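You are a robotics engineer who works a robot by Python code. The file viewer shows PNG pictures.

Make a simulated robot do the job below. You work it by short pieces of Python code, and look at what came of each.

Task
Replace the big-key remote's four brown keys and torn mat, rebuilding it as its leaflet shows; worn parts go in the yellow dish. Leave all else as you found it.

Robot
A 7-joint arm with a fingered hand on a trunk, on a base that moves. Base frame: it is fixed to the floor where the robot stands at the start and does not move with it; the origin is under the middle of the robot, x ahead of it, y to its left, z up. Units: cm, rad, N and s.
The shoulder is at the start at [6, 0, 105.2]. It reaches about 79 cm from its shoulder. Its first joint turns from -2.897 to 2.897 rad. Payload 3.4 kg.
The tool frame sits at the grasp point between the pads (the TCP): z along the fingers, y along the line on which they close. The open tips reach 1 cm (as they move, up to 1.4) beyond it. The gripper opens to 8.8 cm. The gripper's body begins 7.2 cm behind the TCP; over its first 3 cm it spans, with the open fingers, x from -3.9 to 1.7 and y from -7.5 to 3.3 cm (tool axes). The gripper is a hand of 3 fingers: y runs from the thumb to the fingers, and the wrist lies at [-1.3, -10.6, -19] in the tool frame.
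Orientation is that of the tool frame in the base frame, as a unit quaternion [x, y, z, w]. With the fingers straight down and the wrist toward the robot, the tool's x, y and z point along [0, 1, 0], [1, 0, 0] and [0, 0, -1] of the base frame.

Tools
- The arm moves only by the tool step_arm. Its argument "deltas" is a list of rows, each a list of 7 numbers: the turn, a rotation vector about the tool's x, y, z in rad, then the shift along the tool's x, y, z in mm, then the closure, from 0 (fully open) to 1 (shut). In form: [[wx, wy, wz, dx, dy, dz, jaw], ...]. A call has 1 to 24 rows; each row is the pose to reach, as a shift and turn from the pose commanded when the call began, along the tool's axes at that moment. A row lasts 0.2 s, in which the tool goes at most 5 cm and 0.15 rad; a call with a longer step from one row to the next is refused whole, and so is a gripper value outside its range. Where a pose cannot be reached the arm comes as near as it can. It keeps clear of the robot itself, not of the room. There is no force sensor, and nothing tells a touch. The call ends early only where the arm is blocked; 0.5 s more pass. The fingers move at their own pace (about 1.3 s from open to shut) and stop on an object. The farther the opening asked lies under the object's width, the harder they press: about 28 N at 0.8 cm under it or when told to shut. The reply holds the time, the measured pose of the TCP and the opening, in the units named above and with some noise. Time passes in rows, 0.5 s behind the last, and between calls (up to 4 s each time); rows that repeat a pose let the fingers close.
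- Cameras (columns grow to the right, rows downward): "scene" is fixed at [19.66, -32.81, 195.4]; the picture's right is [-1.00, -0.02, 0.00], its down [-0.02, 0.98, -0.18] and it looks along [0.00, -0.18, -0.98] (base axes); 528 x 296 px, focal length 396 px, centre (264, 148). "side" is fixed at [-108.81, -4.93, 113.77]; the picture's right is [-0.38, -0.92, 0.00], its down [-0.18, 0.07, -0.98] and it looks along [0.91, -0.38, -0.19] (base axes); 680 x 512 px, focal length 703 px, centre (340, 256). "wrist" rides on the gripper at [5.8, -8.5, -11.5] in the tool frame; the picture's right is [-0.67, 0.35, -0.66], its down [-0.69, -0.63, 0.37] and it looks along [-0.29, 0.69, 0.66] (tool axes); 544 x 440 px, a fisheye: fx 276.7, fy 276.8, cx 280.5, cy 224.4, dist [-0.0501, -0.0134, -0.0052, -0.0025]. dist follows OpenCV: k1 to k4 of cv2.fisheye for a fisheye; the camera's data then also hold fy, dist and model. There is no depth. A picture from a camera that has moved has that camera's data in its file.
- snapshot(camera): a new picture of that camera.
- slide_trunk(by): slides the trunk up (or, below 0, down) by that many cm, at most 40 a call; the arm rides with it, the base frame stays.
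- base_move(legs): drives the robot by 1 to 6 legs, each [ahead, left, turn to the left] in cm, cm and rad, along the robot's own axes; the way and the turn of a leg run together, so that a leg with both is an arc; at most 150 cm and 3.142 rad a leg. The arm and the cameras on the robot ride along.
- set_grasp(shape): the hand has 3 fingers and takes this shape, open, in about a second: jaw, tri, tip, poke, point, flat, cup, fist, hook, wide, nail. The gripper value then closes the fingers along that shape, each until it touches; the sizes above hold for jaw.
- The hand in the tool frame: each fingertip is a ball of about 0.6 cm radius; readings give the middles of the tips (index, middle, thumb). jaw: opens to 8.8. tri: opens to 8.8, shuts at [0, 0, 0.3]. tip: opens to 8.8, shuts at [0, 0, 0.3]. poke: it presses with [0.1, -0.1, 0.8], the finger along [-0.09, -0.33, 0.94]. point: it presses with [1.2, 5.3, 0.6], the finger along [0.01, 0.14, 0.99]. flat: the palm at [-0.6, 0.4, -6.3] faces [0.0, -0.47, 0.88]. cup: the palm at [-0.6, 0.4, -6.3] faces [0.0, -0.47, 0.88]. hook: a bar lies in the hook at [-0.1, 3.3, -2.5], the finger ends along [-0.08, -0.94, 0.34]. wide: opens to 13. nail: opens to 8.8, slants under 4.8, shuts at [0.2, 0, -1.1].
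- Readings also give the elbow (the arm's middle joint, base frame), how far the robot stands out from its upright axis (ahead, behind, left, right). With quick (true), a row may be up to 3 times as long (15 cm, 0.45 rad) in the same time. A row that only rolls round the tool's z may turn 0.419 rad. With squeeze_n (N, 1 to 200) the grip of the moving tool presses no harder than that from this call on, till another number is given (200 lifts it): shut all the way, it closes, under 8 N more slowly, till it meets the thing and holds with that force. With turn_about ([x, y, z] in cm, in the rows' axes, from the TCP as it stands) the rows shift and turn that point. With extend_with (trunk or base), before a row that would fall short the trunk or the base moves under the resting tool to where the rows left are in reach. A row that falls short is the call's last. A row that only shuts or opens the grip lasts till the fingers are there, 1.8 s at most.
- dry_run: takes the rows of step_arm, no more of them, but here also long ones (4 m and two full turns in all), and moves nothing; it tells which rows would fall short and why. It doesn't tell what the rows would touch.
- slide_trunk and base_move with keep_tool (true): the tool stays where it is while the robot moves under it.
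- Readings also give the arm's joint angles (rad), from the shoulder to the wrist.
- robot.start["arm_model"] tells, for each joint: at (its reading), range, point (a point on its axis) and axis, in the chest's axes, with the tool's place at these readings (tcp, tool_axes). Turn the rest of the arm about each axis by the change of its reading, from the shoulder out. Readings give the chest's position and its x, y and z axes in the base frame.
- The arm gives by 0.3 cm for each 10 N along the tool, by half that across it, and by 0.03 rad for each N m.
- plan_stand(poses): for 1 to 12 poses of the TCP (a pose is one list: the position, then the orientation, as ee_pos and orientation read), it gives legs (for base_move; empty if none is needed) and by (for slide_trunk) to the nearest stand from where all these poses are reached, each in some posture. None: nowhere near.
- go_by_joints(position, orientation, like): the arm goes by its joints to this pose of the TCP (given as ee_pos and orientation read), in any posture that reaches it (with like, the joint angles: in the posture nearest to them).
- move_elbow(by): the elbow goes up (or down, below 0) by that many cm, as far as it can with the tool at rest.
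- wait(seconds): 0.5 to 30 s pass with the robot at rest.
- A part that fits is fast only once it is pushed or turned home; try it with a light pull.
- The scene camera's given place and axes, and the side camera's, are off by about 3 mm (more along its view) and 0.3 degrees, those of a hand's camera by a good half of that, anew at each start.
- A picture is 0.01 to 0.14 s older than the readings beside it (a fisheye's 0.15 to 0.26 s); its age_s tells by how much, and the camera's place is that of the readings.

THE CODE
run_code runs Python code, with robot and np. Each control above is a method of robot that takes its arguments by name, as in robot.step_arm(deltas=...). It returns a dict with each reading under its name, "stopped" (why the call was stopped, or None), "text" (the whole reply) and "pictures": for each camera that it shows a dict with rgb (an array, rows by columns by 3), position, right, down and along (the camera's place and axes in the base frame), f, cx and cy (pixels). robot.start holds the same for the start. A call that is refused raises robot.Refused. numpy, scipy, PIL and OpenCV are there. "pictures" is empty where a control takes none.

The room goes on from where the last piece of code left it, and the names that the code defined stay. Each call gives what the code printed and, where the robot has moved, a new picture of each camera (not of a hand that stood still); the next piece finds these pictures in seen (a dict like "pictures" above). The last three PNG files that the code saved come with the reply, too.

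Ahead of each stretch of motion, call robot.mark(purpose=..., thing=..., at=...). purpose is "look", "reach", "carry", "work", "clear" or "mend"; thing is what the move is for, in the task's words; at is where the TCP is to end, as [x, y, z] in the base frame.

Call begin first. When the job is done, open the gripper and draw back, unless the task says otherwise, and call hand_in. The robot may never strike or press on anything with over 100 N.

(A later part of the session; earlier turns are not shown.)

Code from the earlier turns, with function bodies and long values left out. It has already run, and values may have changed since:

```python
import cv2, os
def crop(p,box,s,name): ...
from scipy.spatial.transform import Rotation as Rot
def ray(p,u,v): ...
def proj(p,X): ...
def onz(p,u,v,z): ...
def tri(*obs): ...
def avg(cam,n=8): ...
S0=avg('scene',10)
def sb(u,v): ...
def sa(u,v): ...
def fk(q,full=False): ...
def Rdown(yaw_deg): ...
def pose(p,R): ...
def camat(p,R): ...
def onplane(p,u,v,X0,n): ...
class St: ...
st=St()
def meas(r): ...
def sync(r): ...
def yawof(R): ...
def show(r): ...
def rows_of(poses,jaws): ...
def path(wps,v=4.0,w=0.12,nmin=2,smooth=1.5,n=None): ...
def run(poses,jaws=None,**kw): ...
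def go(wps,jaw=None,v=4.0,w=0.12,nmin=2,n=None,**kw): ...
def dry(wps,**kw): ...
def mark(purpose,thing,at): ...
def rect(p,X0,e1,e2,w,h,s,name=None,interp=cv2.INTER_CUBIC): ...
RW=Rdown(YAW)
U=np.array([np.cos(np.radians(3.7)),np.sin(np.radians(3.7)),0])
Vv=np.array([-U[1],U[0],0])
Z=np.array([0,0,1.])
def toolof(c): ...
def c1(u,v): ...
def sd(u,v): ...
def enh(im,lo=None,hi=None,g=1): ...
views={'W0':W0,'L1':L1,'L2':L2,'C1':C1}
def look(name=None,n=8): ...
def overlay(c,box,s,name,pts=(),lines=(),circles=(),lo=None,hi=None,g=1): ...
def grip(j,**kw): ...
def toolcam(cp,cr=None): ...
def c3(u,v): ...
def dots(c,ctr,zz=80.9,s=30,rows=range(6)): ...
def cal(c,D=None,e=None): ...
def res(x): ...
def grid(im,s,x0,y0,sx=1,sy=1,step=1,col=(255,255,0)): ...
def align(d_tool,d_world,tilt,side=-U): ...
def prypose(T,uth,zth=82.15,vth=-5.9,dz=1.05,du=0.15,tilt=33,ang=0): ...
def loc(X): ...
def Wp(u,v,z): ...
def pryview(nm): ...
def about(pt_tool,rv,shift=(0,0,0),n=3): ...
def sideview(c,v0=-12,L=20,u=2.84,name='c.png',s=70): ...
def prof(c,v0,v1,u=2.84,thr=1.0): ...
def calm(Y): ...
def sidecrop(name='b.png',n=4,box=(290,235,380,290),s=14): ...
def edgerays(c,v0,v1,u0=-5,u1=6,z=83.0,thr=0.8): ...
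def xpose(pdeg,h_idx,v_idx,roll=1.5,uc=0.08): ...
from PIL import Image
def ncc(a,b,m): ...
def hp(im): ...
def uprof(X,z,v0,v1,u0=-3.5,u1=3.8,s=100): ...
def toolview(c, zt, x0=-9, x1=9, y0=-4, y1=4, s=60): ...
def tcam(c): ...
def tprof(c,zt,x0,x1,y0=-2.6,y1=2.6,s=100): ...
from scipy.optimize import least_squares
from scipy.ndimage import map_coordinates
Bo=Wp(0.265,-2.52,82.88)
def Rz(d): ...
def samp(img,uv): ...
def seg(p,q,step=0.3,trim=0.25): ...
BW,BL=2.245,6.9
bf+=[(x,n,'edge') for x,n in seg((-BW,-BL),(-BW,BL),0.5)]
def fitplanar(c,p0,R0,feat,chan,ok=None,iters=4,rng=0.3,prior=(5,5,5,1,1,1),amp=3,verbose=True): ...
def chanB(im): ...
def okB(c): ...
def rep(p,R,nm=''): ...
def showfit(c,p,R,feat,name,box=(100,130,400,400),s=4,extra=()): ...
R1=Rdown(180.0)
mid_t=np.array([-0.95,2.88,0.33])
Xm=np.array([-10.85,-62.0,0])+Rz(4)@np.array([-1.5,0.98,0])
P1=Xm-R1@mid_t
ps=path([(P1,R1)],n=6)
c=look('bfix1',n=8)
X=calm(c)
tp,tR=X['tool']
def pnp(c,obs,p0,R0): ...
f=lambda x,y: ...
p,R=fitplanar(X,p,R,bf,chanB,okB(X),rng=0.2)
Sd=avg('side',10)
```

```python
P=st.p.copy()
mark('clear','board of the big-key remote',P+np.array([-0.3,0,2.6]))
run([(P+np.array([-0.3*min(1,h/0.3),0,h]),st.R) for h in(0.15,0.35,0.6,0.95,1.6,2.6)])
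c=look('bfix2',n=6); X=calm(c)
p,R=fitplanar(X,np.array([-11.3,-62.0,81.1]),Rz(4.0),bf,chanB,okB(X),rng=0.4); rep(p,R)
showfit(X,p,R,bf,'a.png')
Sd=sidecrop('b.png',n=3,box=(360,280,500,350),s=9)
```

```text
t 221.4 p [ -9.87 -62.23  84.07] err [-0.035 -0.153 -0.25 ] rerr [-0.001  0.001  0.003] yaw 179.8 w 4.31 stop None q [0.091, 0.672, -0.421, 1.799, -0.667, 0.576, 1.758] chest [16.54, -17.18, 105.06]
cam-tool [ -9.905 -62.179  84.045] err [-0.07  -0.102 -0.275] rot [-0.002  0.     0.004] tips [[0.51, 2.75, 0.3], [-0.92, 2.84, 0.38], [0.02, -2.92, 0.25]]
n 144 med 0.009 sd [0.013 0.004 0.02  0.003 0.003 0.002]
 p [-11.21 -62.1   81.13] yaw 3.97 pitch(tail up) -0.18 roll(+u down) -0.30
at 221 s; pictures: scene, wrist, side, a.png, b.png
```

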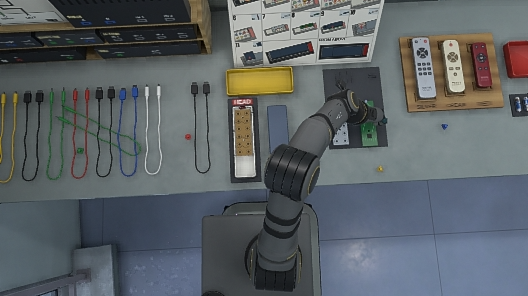

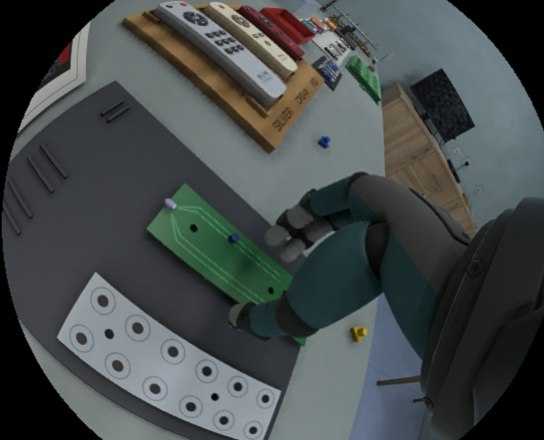

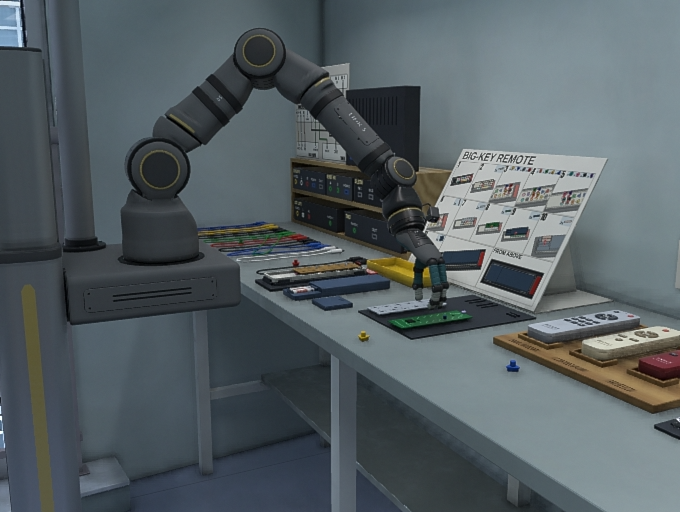

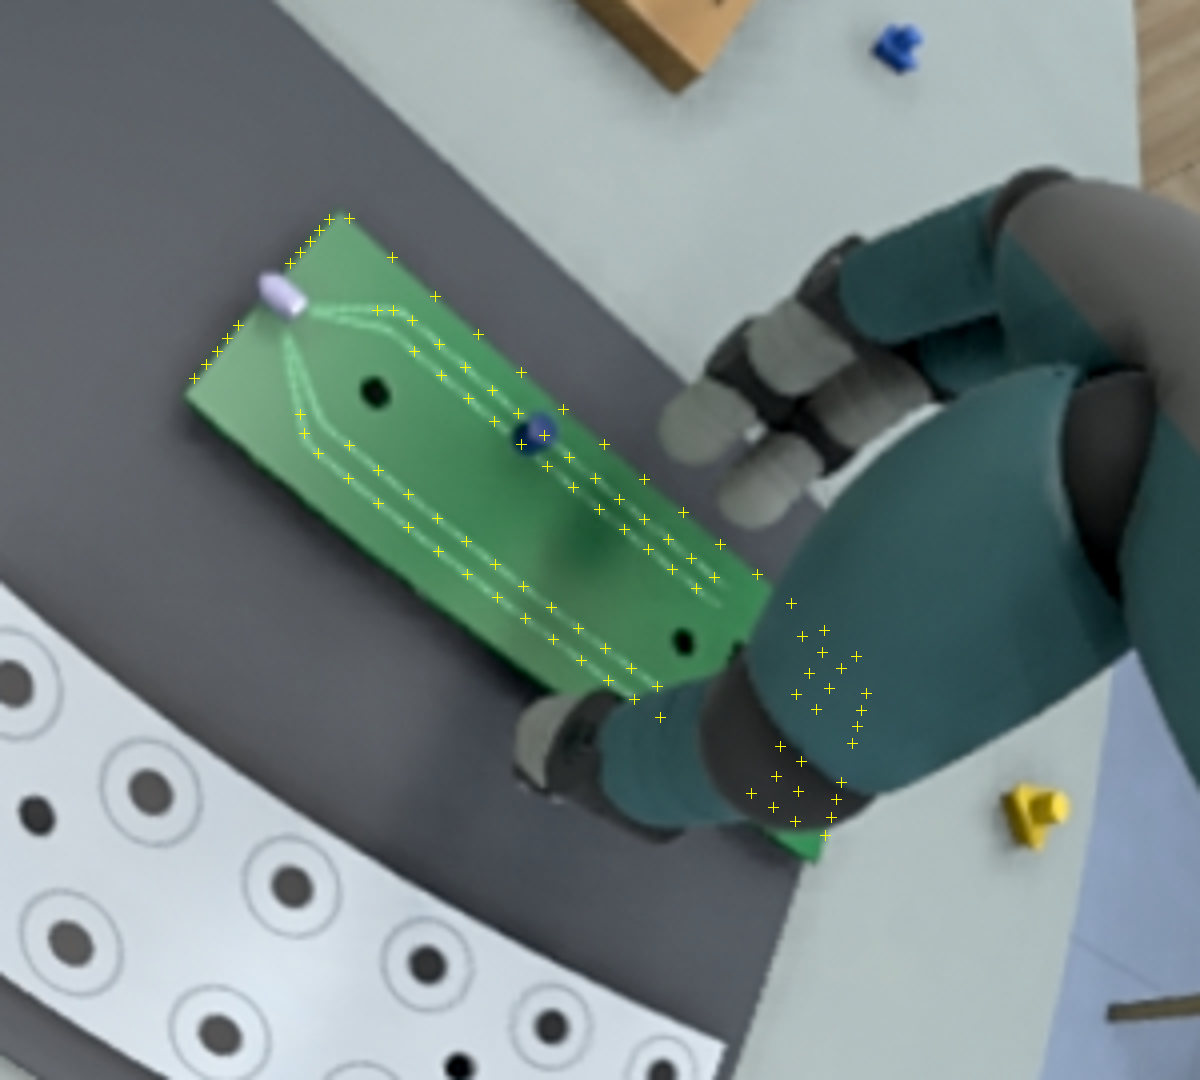

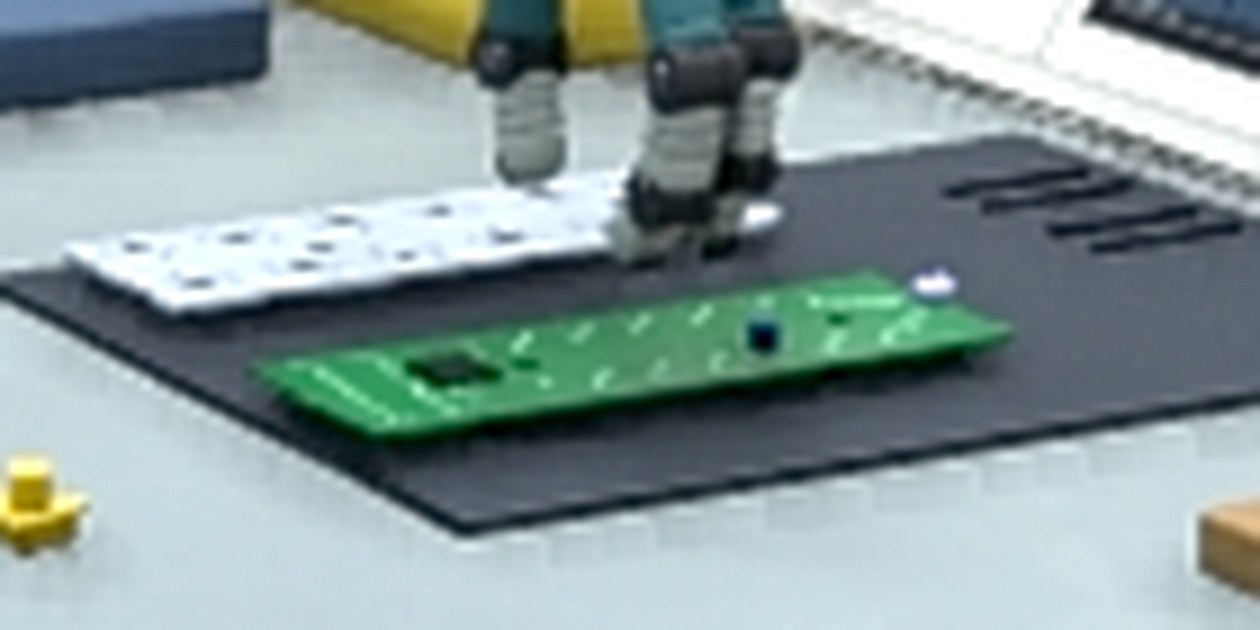

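```python
BOARD=(p.copy(),R.copy())
GM=Wp(0.10,-2.45,83.38)
mark('reach','torn mat',GM)
ps=path([(np.array([-5,-61.6,86.0]),RW),(Wp(-2.5,-2.45,86.0),RW),(GM+1.3*Z,RW),(GM,RW)],v=3.2)
run(ps,list(np.interp(np.arange(len(ps)),[0,5],[0.5,0.33])))
c=look('mat_pre',n=6); X=calm(c)
im=rect(X,Wp(4.0,-11.5,82.72),Vv,-U,17,8,80); Image.fromarray(grid(enh(im,5,170,0.8),80,-11.5,4.0,1,-1,1)).save('a.png')
tp,tR=X['tool']; print(loc(tp+c['tips']@tR.T))
Sd=sidecrop('b.png',n=4,box=(285,245,365,290),s=16)
```

```text
t 225.3 p [ 25.55 -58.27  83.35] err [-0.192 -0.124 -0.03 ] rerr [-0.003 -0.     0.001] yaw -176.4 w 6.01 stop None q [-0.637, 0.581, -0.169, 1.929, -0.569, 1.031, 2.424] chest [16.51, -17.2, 105.08]
cam-tool [ 25.526 -58.203  83.26 ] err [-0.216 -0.057 -0.12 ] rot [-0.004  0.002  0.002] tips [[0.47, 3.45, 0.35], [-0.82, 3.47, 0.28], [0.01, -3.65, 0.25]]
[[-3.561 -2.991 82.968]
 [-3.579 -1.701 83.036]
 [ 3.54  -2.545 83.042]]
at 225 s; pictures: scene, wrist, side, a.png, b.png
```

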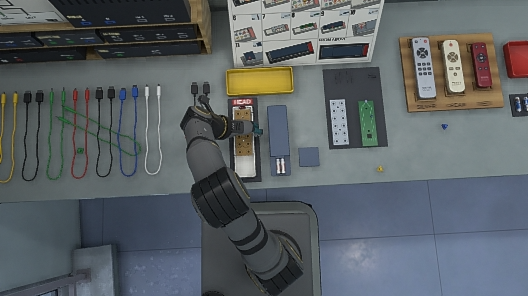

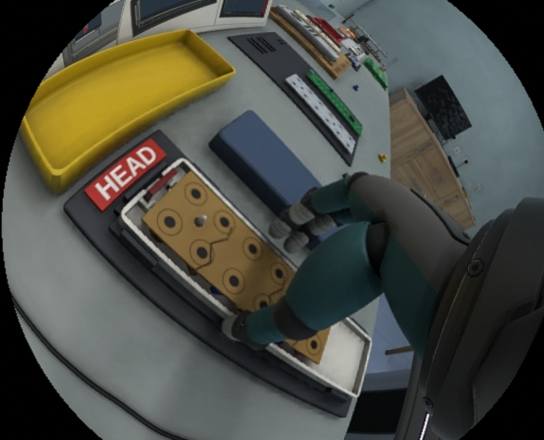

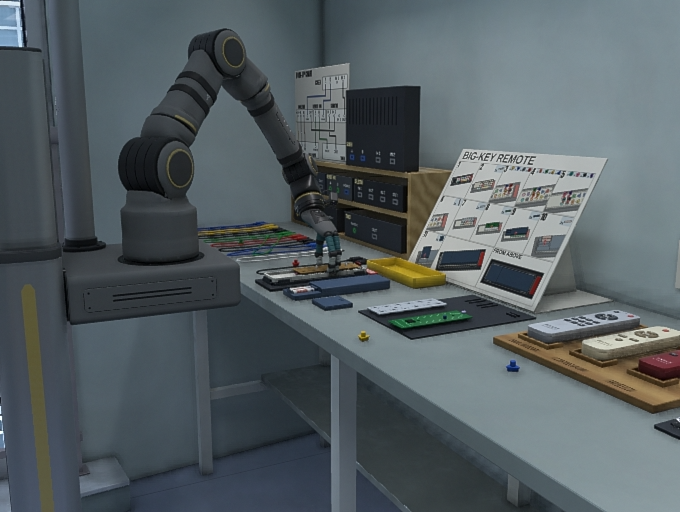

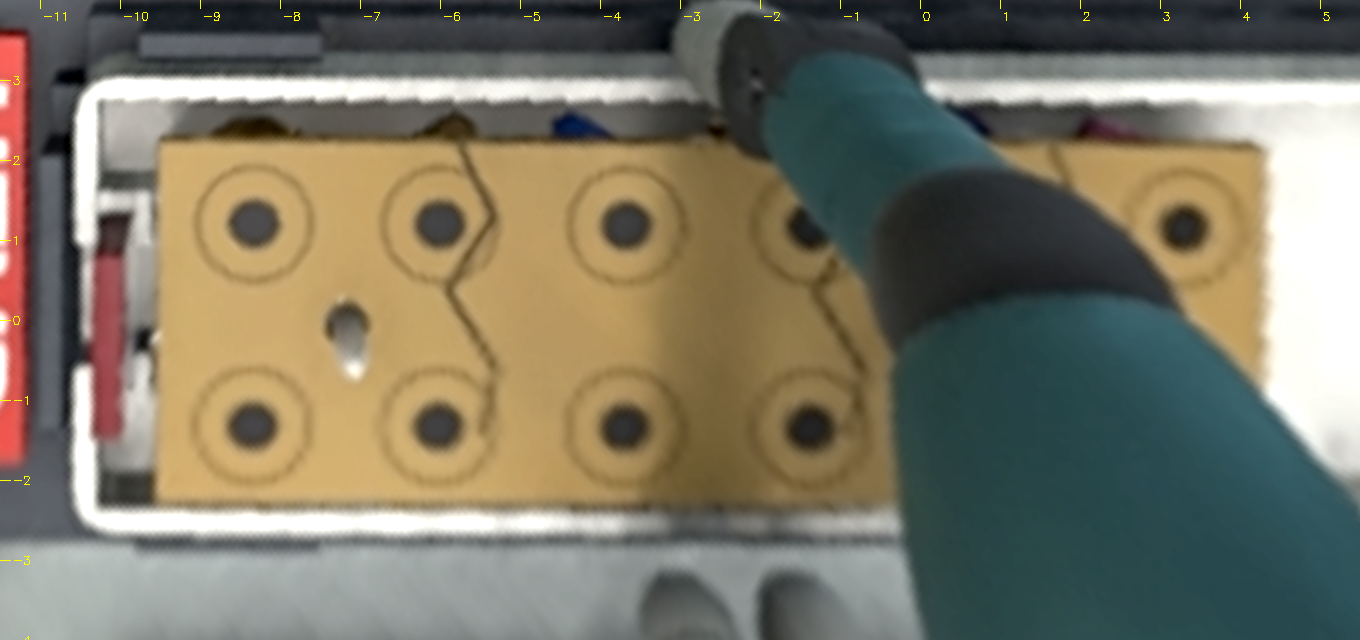

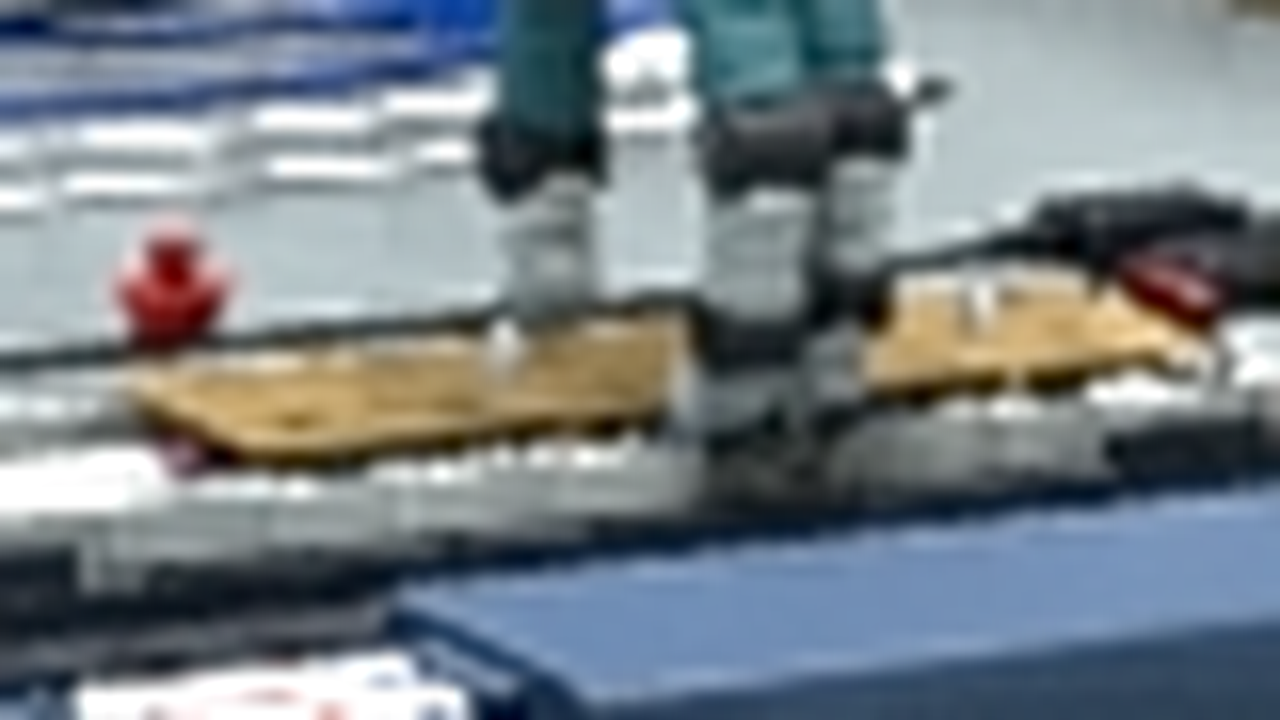

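```python
MD=[(a,-5.775+2.31*k) for a in(1.25,-1.25) for k in range(6)]
def fitdots(c,p0,R0,pts=MD,iters=3,verbose=True,rad=0.5):
    p=np.array(p0,float);R=R0.copy(); G=c['rgbf'].mean(2)
    g=np.arange(-rad,rad+1e-6,0.025); a,b=np.meshgrid(g,g); rr=np.hypot(a,b)
    for it in range(iters):
        obs=[]
        for m in pts:
            Xs=p+(a+m[0])[...,None]*R[:,0]+(b+m[1])[...,None]*R[:,1]; uv=proj(c,Xs)
            if uv.min()<2 or uv[...,0].max()>541 or uv[...,1].max()>437: continue
            I=samp(G,uv); ring=I[(rr>rad-0.07)&(rr<rad)]; bg=np.median(ring); fg=np.percentile(I[rr<rad],8)
            if bg-fg<0.3*bg or bg<35 or (it>0 and np.percentile(ring,5)<0.72*bg): continue
            w=np.clip((bg*0.9-I)/(bg*0.9-fg),0,1)*(rr<rad); cen=np.array([(w*a).sum(),(w*b).sum()])/w.sum()
            obs.append(((m[0],m[1],0),proj(c,p+R[:,:2]@(np.array(m)+cen))))
        def res(z):
            Rn=R@Rot.from_rotvec(z[3:]).as_matrix(); return np.r_[np.concatenate([proj(c,p+z[:3]+Rn@np.array(m,float))-uv for m,uv in obs])/0.2,z[3:]/0.5]
        so=least_squares(res,np.zeros(6),loss='cauchy'); p=p+so.x[:3]; R=R@Rot.from_rotvec(so.x[3:]).as_matrix()
    if verbose: print('n',len(obs),'rms px',round(np.sqrt((so.fun[:-3]**2).mean())*0.2,2),'sd',np.sqrt(np.diag(np.linalg.inv(so.jac.T@so.jac))).round(3))
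    return p,R
pm,Rm=fitdots(X,Wp(-0.05,-2.55,82.72),Rz(3.9)); rep(pm,Rm); print(loc(pm))
GM=Wp(0.12,-2.45,83.28)
mark('reach','torn mat',GM)
run([(GM,RW)],[0.40])
grip(0.55,squeeze_n=3)
c=look('mat_grip',n=2); X=calm(c); tp,tR=X['tool']; p,R=fitdots(X,pm,Rm); rep(p,R); print('tips in mat',((tp+c['tips']@tR.T-p)@R).round(2).tolist())
mark('carry','torn mat',GM+1.6*Z)
go([(GM+1.6*Z,RW)],n=4)
c=look('mat_up',n=2); X=calm(c); tp,tR=X['tool']
crop(enh(c['rgbf'],5,180,0.8),(100,150,400,440),4,'a.png')
Sd=sidecrop('b.png',n=2,box=(285,240,365,290),s=16)
try:
    p,R=fitdots(X,pm+1.5*Z,Rm); rep(p,R); print('tips in mat',((tp+c['tips']@tR.T-p)@R).round(2).tolist())
except Exception as e: print(e)
```

```text
n 7 rms px 0.14 sd [0.017 0.007 0.022 0.004 0.007 0.003]
 p [ 25.65 -58.26  82.85] yaw 4.33 pitch(tail up) -0.57 roll(+u down) -0.26
[ 0.002 -2.555 82.849]
t 226.1 p [ 25.58 -58.19  83.23] err [-0.182 -0.046 -0.05 ] rerr [-0.003 -0.     0.001] yaw -176.4 w 4.36 stop None q [-0.637, 0.585, -0.169, 1.927, -0.569, 1.031, 2.428] chest [16.52, -17.2, 105.08]
t 227.3 p [ 25.57 -58.18  83.22] err [-0.192 -0.036 -0.06 ] rerr [-0.003 -0.     0.001] yaw -176.4 w 4.32 stop None q [-0.637, 0.585, -0.169, 1.927, -0.569, 1.031, 2.428] chest [16.51, -17.2, 105.08]
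cam-tool [ 25.638 -58.233  83.241] err [-0.124 -0.088 -0.039] rot [-0.003  0.002  0.003] tips [[0.6, 2.74, 0.41], [-0.87, 2.87, 0.38], [-0.06, -2.77, 0.27]]
n 6 rms px 0.09 sd [0.02  0.008 0.026 0.005 0.007 0.003]
 p [ 25.65 -58.2   82.85] yaw 4.23 pitch(tail up) -0.69 roll(+u down) -0.38
tips in mat [[-2.8, -0.57, -0.01], [-2.91, 0.9, 0.04], [2.72, 0.02, 0.09]]
t 228.5 p [ 25.77 -58.17  84.82] err [ 0.008 -0.026 -0.06 ] rerr [-0.003 -0.     0.001] yaw -176.4 w 3.9 stop None q [-0.639, 0.541, -0.169, 1.93, -0.564, 1.065, 2.405] chest [16.51, -17.2, 105.08]
cam-tool [ 25.588 -58.131  84.649] err [-0.173  0.014 -0.231] rot [-0.004  0.002  0.003] tips [[0.57, 2.59, 0.36], [-0.94, 2.46, 0.37], [-0.03, -2.6, 0.33]]
need at least one array to concatenate
at 229 s; pictures: scene, wrist, side, a.png, b.png
```

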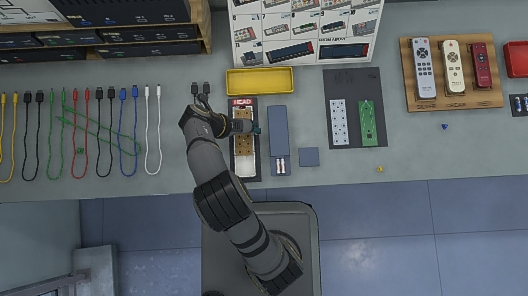

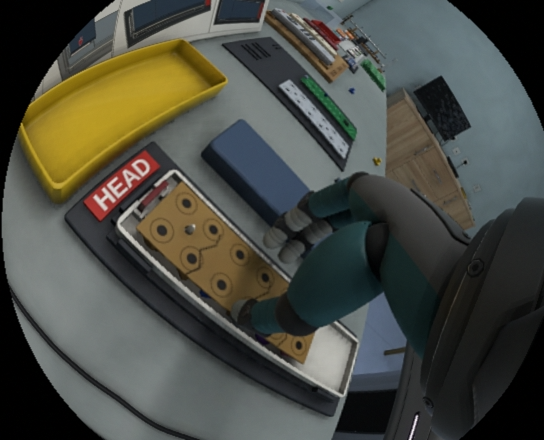

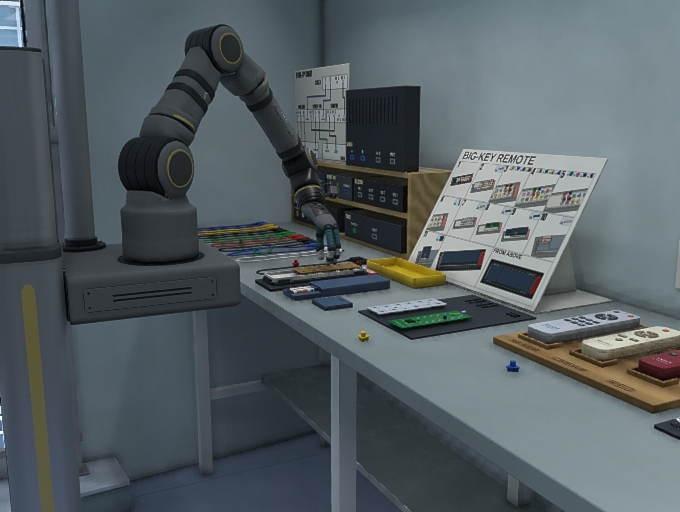

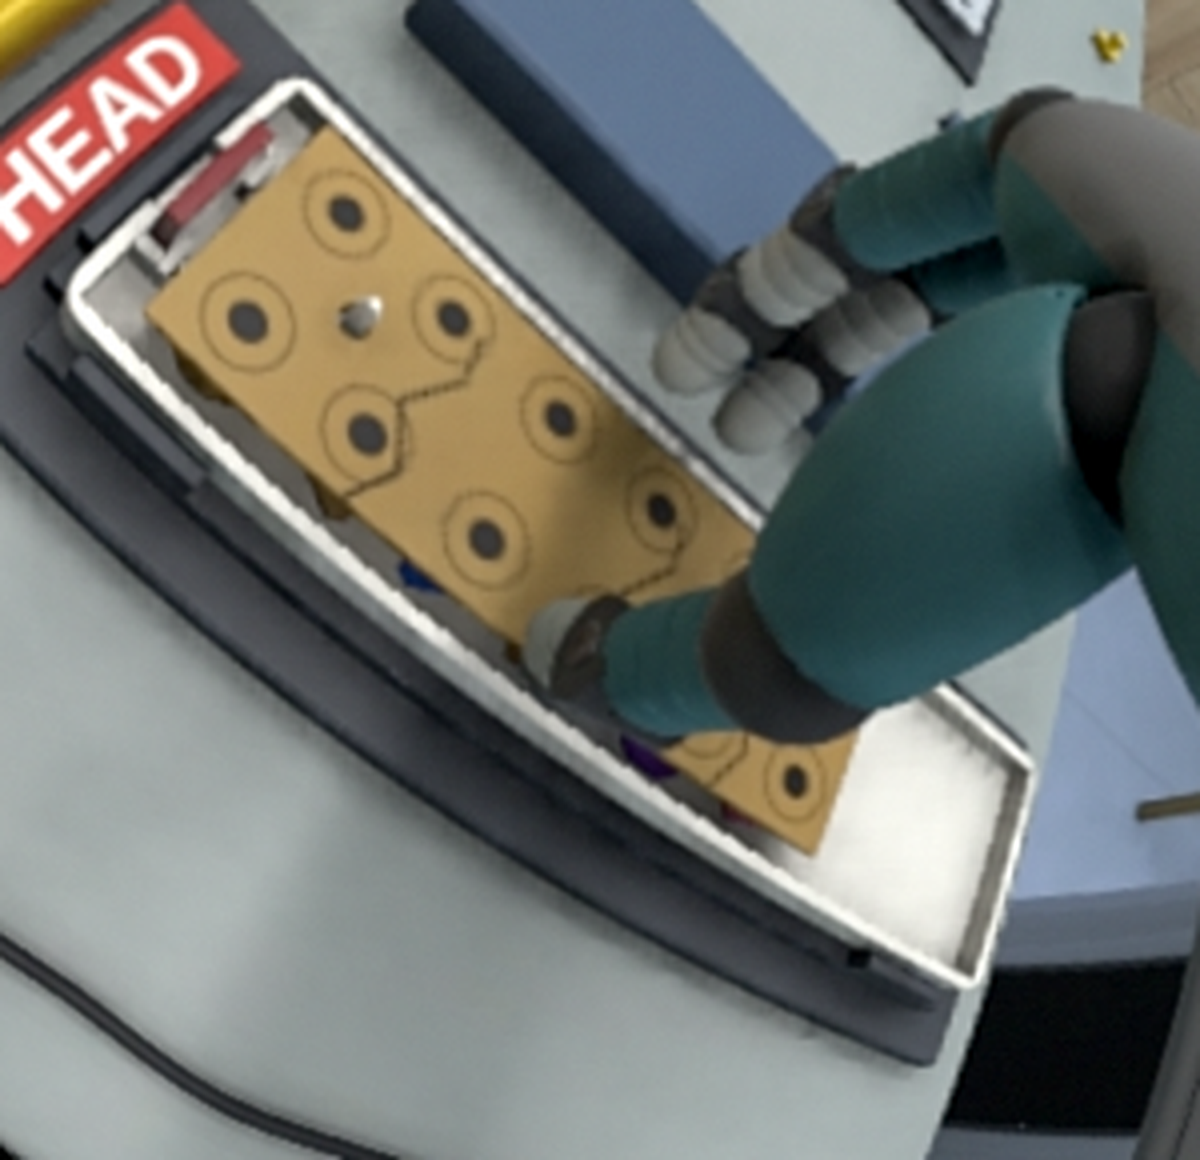

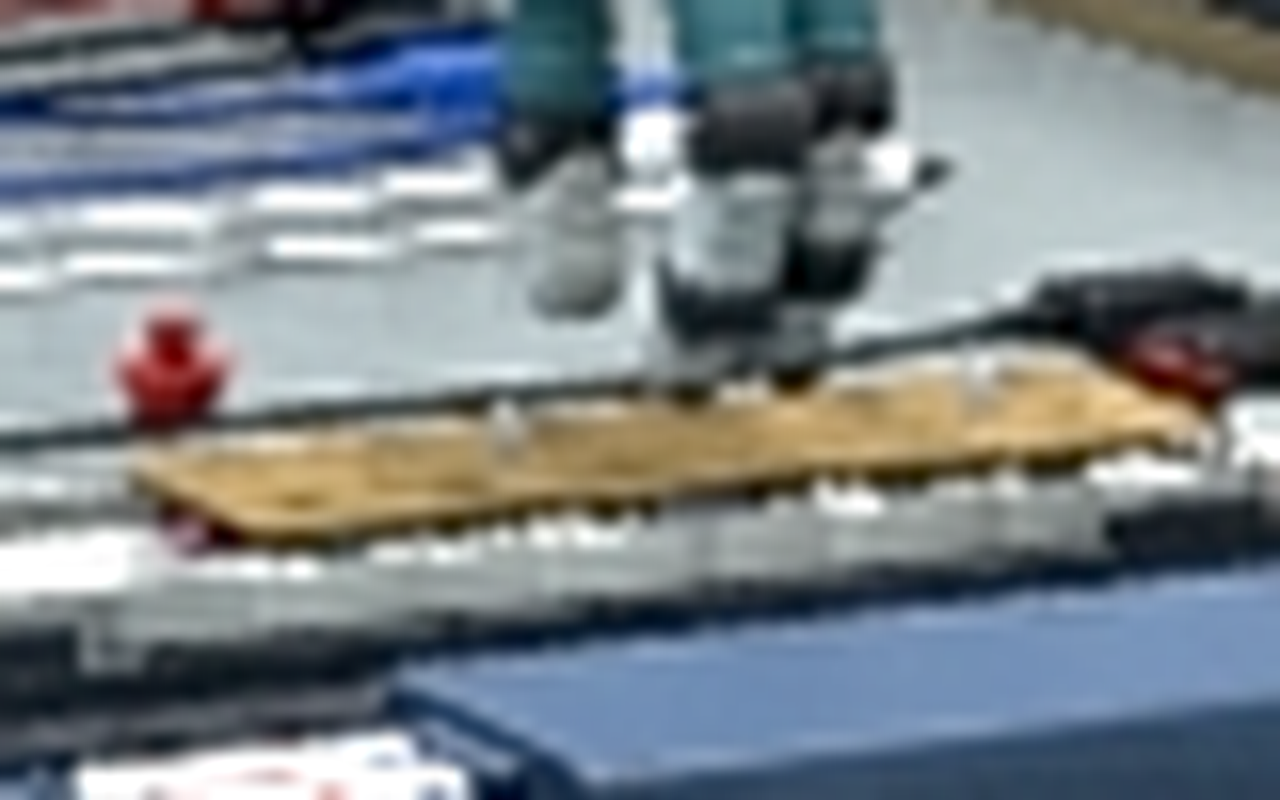

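```python
GM=Wp(0.13,-2.45,83.40)
mark('mend','torn mat',GM)
ps=path([(GM,RW)],n=4)
run(ps,0.59)
c=look('mat_pre2',n=1); X=calm(c); tp,tR=X['tool']; print('tips in mat',((tp+c['tips']@tR.T-pm)@Rm).round(2).tolist())
grip(1.0,squeeze_n=4)
c=look('mat_grip2',n=2); X=calm(c); tp,tR=X['tool']; p,R=fitdots(X,pm,Rm); rep(p,R); print('tips in mat',((tp+c['tips']@tR.T-p)@R).round(2).tolist())
crop(enh(c['rgbf'],5,180,0.8),(100,150,400,440),4,'a.png')
Sd=sidecrop('b.png',n=2,box=(285,240,365,290),s=16)
```

```text
t 229.6 p [ 25.63 -58.06  83.51] err [-0.142  0.084  0.11 ] rerr [-0.004  0.004  0.001] yaw -176.4 w 3.61 stop None q [-0.642, 0.578, -0.171, 1.929, -0.567, 1.037, 2.426] chest [16.5, -17.16, 105.09]
cam-tool [ 25.613 -58.129  83.346] err [-0.158  0.015 -0.054] rot [-0.006  0.002  0.004] tips [[0.52, 2.38, 0.31], [-0.88, 2.45, 0.35], [0.01, -2.53, 0.34]]
tips in mat [[-2.4, -0.32, 0.29], [-2.45, 1.08, 0.26], [2.51, 0.11, 0.21]]
t 230.5 p [ 25.61 -58.12  83.61] err [-0.162  0.024  0.21 ] rerr [-0.006  0.005  0.002] yaw -176.4 w 2.74 stop None q [-0.642, 0.574, -0.171, 1.929, -0.567, 1.038, 2.426] chest [16.64, -17.23, 105.2]
cam-tool [ 25.646 -58.004  83.495] err [-0.126  0.14   0.095] rot [-0.006  0.004  0.002] tips [[0.53, 2.13, 0.42], [-0.81, 2.32, 0.32], [-0.07, -2.07, 0.31]]
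n 6 rms px 0.23 sd [0.017 0.006 0.021 0.004 0.008 0.003]
 p [ 25.7  -58.14  82.74] yaw 4.09 pitch(tail up) -0.17 roll(+u down) -0.01
tips in mat [[-2.2, -0.43, 0.41], [-2.38, 0.92, 0.51], [2.01, 0.14, 0.49]]
at 231 s; pictures: scene, wrist, side, a.png, b.png
```

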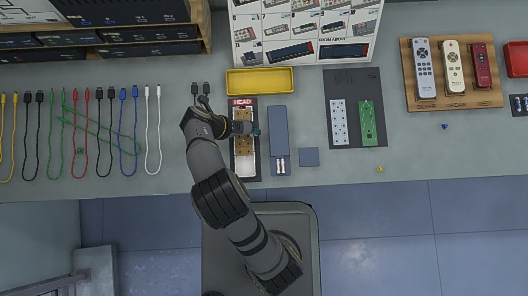

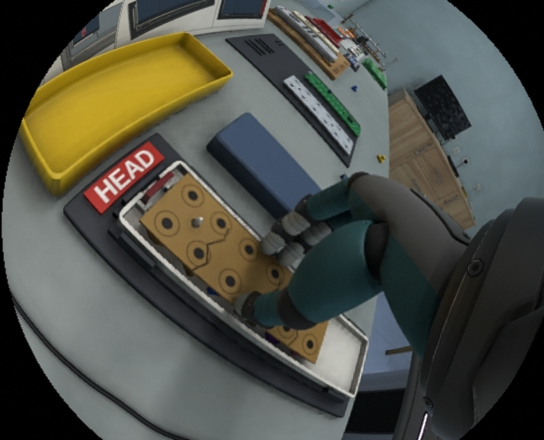

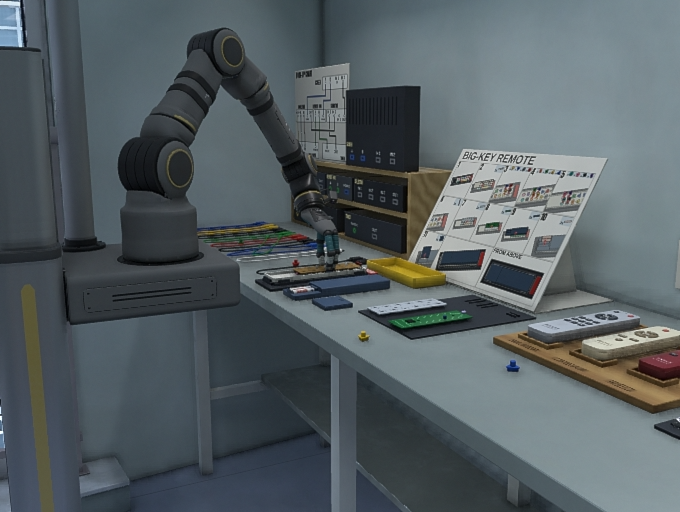

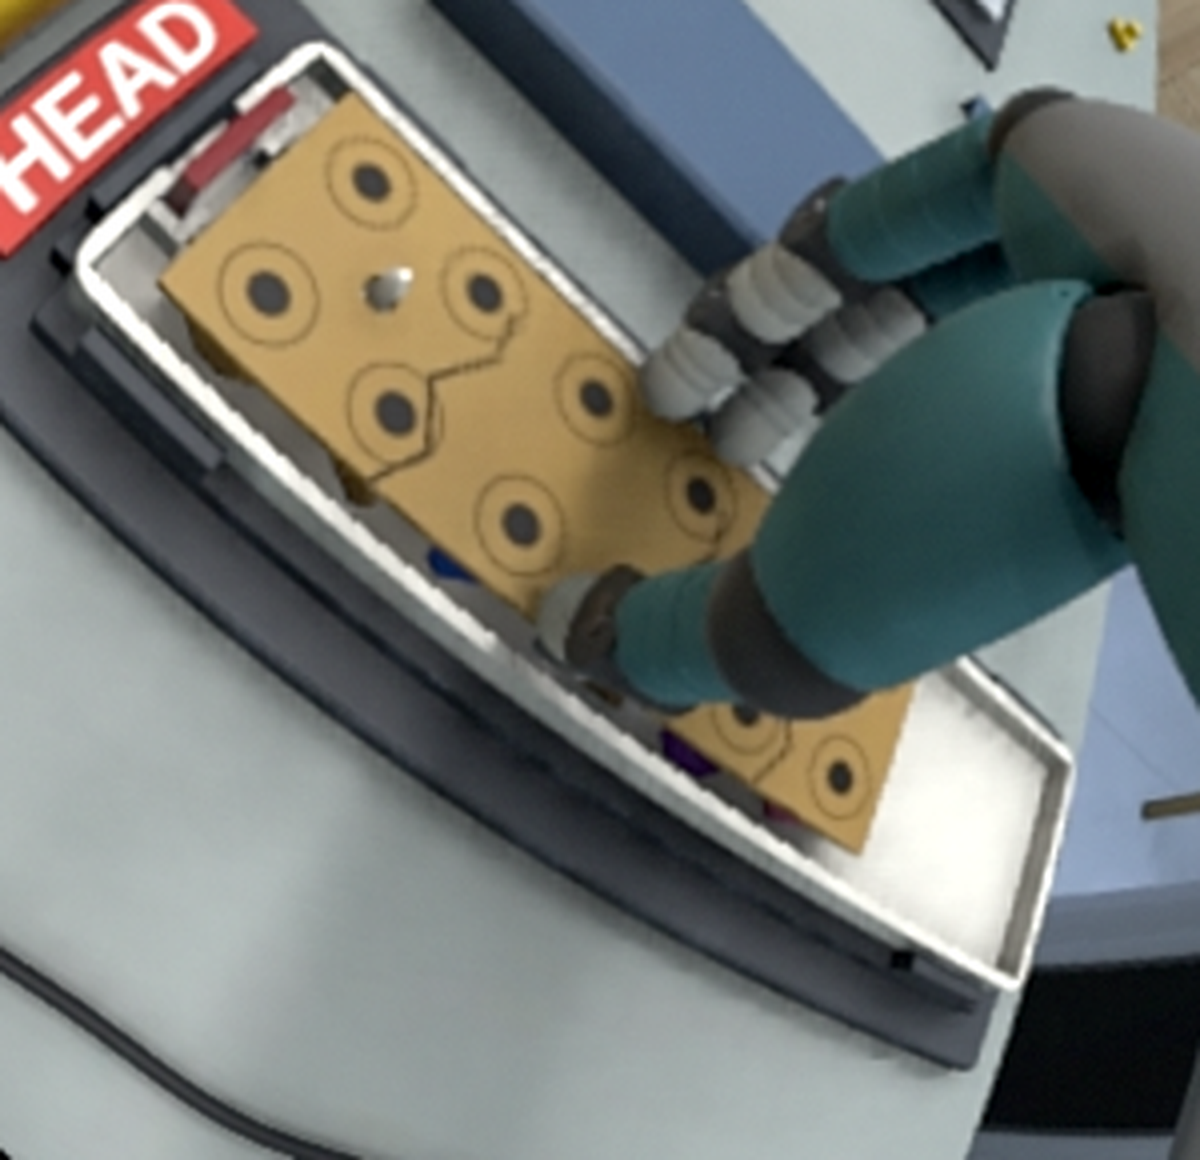

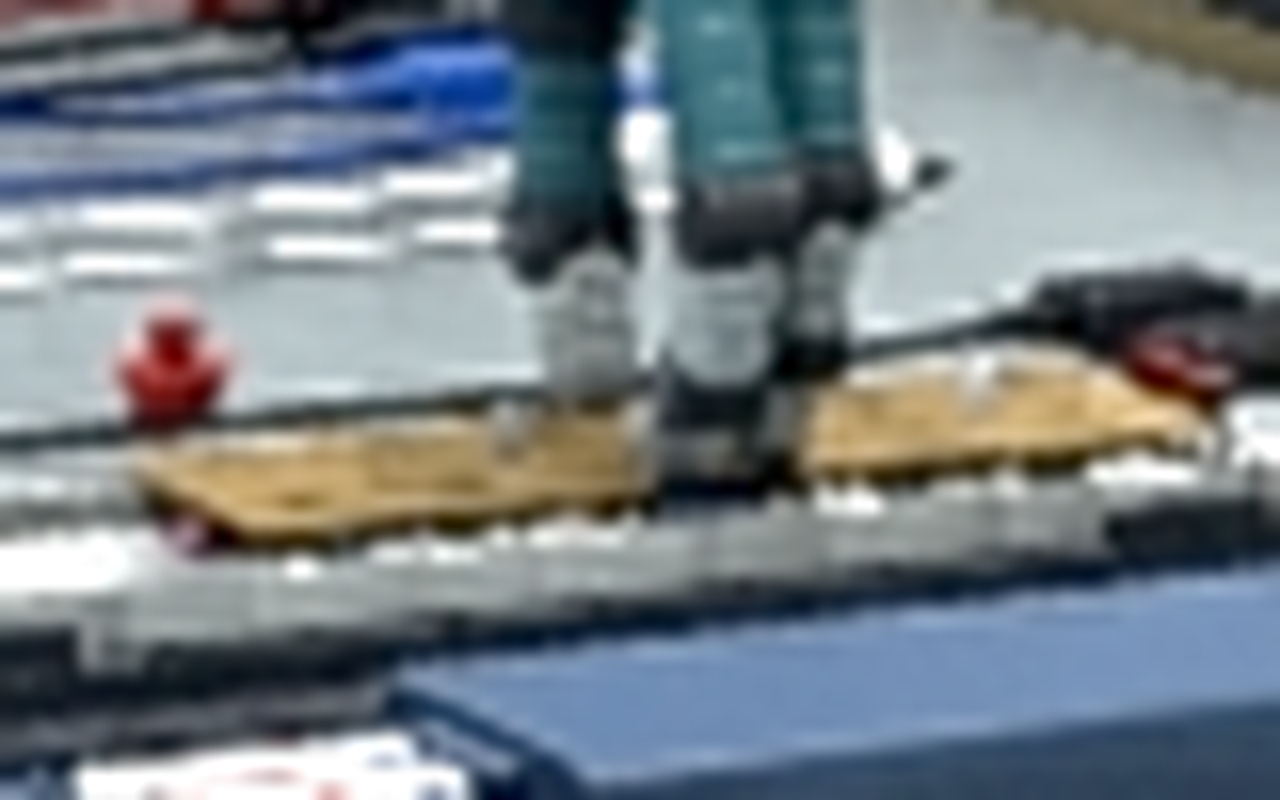

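```python
mark('carry','torn mat',GM+1.7*Z)
run([(GM+h*Z,RW) for h in(0.08,0.16,0.26,0.45,0.8,1.3,1.7)])
c=look('mat_up',n=2); X=calm(c); tp,tR=X['tool']
crop(enh(c['rgbf'],5,180,0.8),(100,150,400,440),4,'a.png')
Sd=sidecrop('b.png',n=2,box=(285,240,365,290),s=16)
try:
    p,R=fitdots(X,pm+1.4*Z,Rm); rep(p,R); print('tips in mat',((tp+c['tips']@tR.T-p)@R).round(2).tolist())
except Exception as e: print(e)
```

```text
t 232.7 p [ 25.78 -58.07  85.01] err [ 0.008  0.074 -0.09 ] rerr [-0.004  0.001  0.004] yaw -176.5 w 2.99 stop None q [-0.642, 0.538, -0.173, 1.929, -0.56, 1.07, 2.402] chest [16.6, -17.17, 105.21]
cam-tool [ 25.641 -58.237  84.857] err [-0.131 -0.093 -0.243] rot [-0.004  0.003  0.002] tips [[0.49, 1.97, 0.46], [-0.81, 2.32, 0.32], [-0.01, -2.1, 0.21]]
n 5 rms px 0.01 sd [0.016 0.006 0.021 0.004 0.009 0.003]
 p [ 25.85 -58.24  84.14] yaw 4.22 pitch(tail up) 0.13 roll(+u down) -0.50
tips in mat [[-2.11, -0.37, 0.37], [-2.44, 0.93, 0.5], [1.97, 0.09, 0.56]]
at 233 s; pictures: scene, wrist, side, a.png, b.png
```

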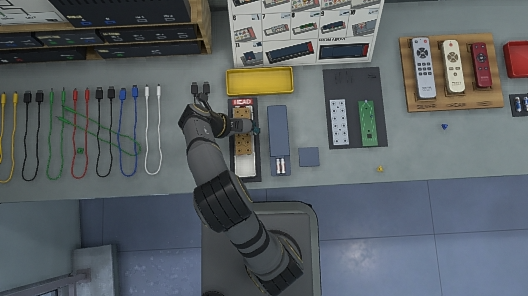

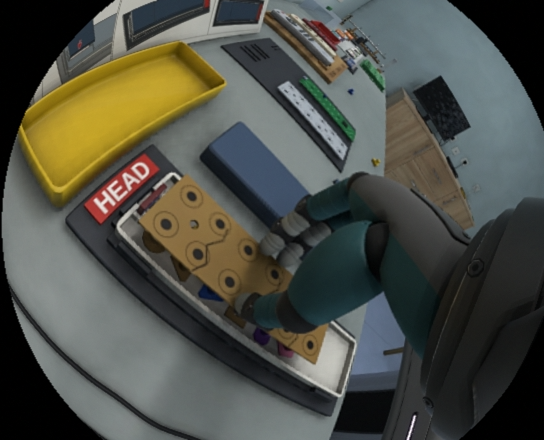

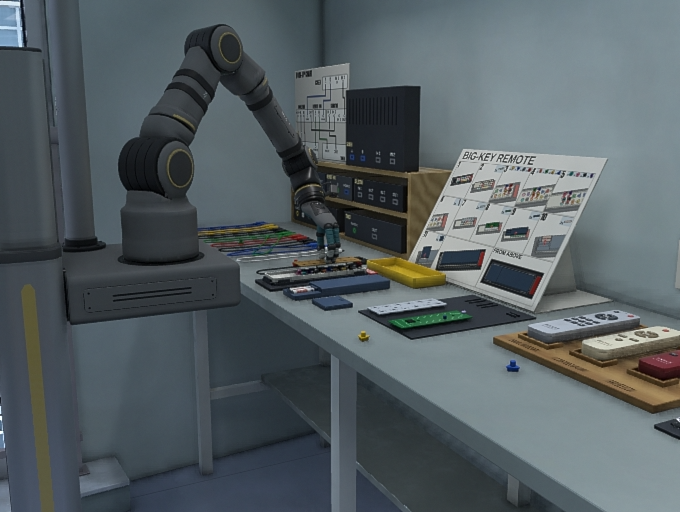

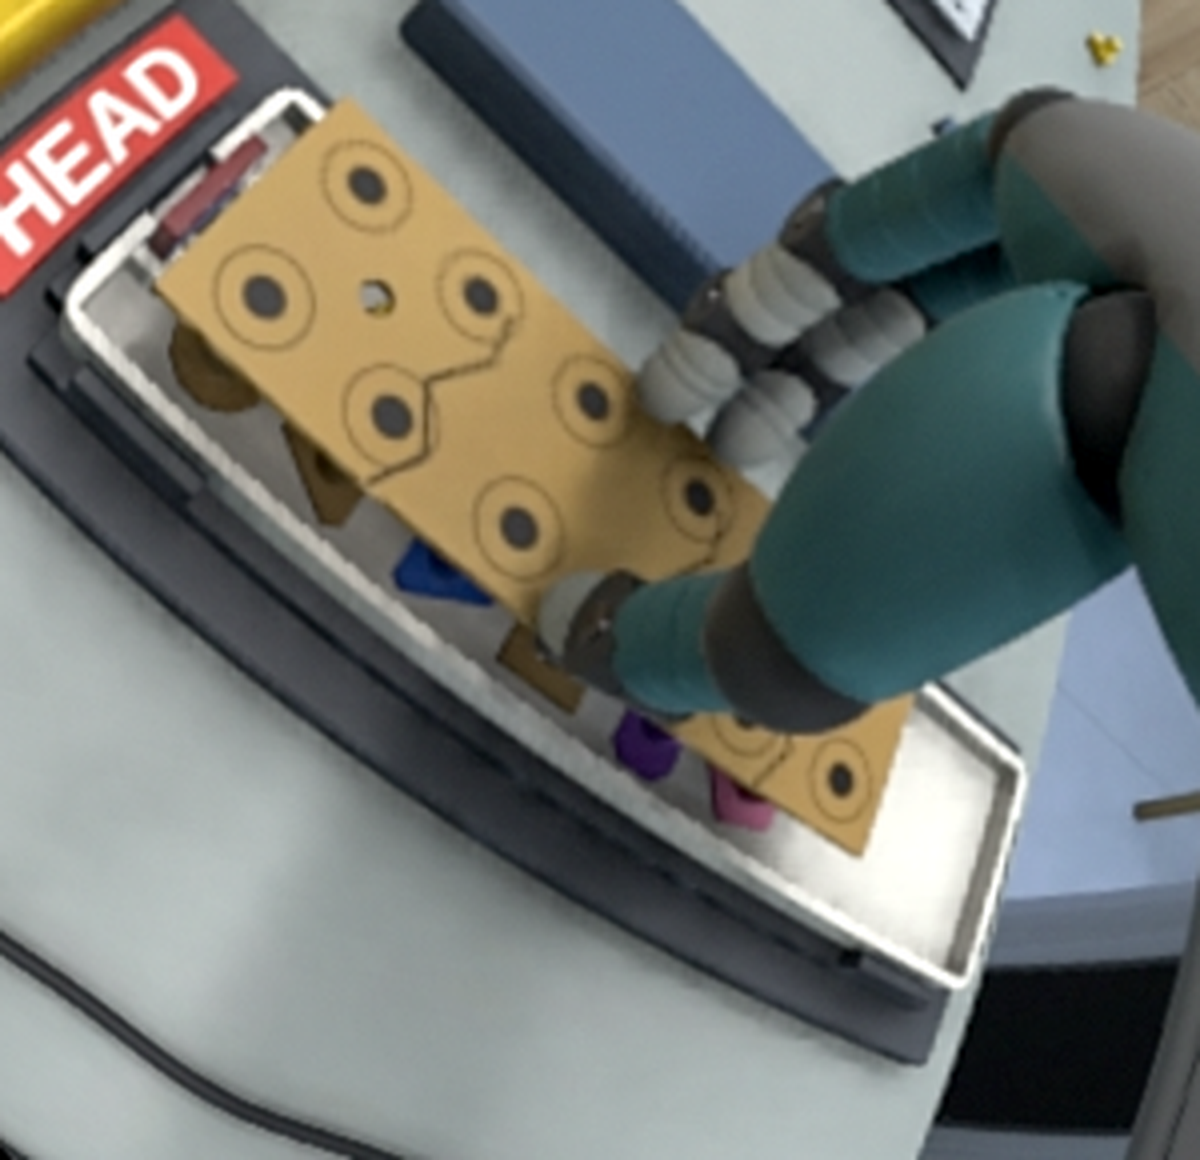

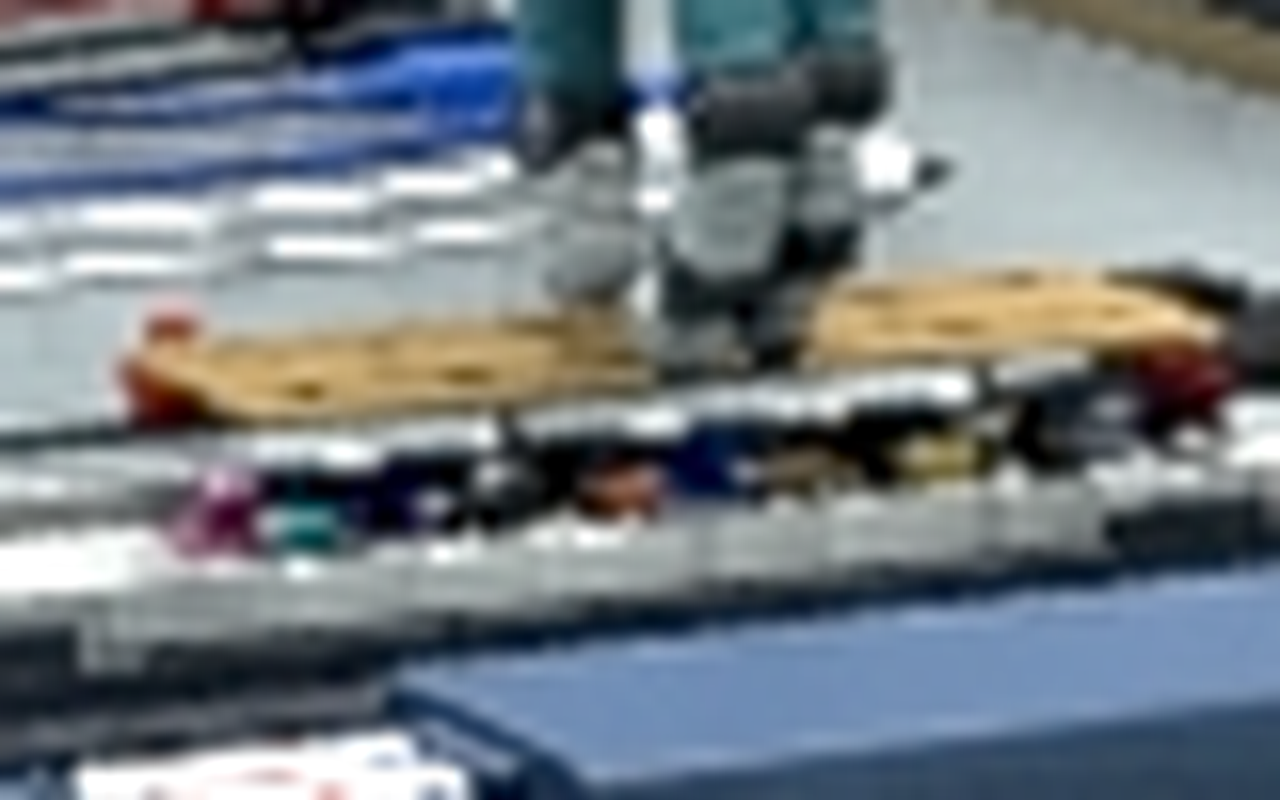

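```python
ims=[]
for nm in('board2','board1'):
    X=calm(views[nm])
    for z in(82.3,80.35):
        ims.append(grid(enh(rect(X,Wp(9,-25,z),-U,Vv,25,12,28),5,220,0.8),28,9,-25,-1,1,1))
Image.fromarray(np.vstack([np.hstack(ims[:2]),np.hstack(ims[2:])])).save('a.png')
im=rect(S0,Wp(9,-25,82.3),-U,Vv,25,12,50); Image.fromarray(grid(im,50,9,-25,-1,1,1)).save('b.png')
```

```text
at 233 s; pictures: a.png, b.png
```

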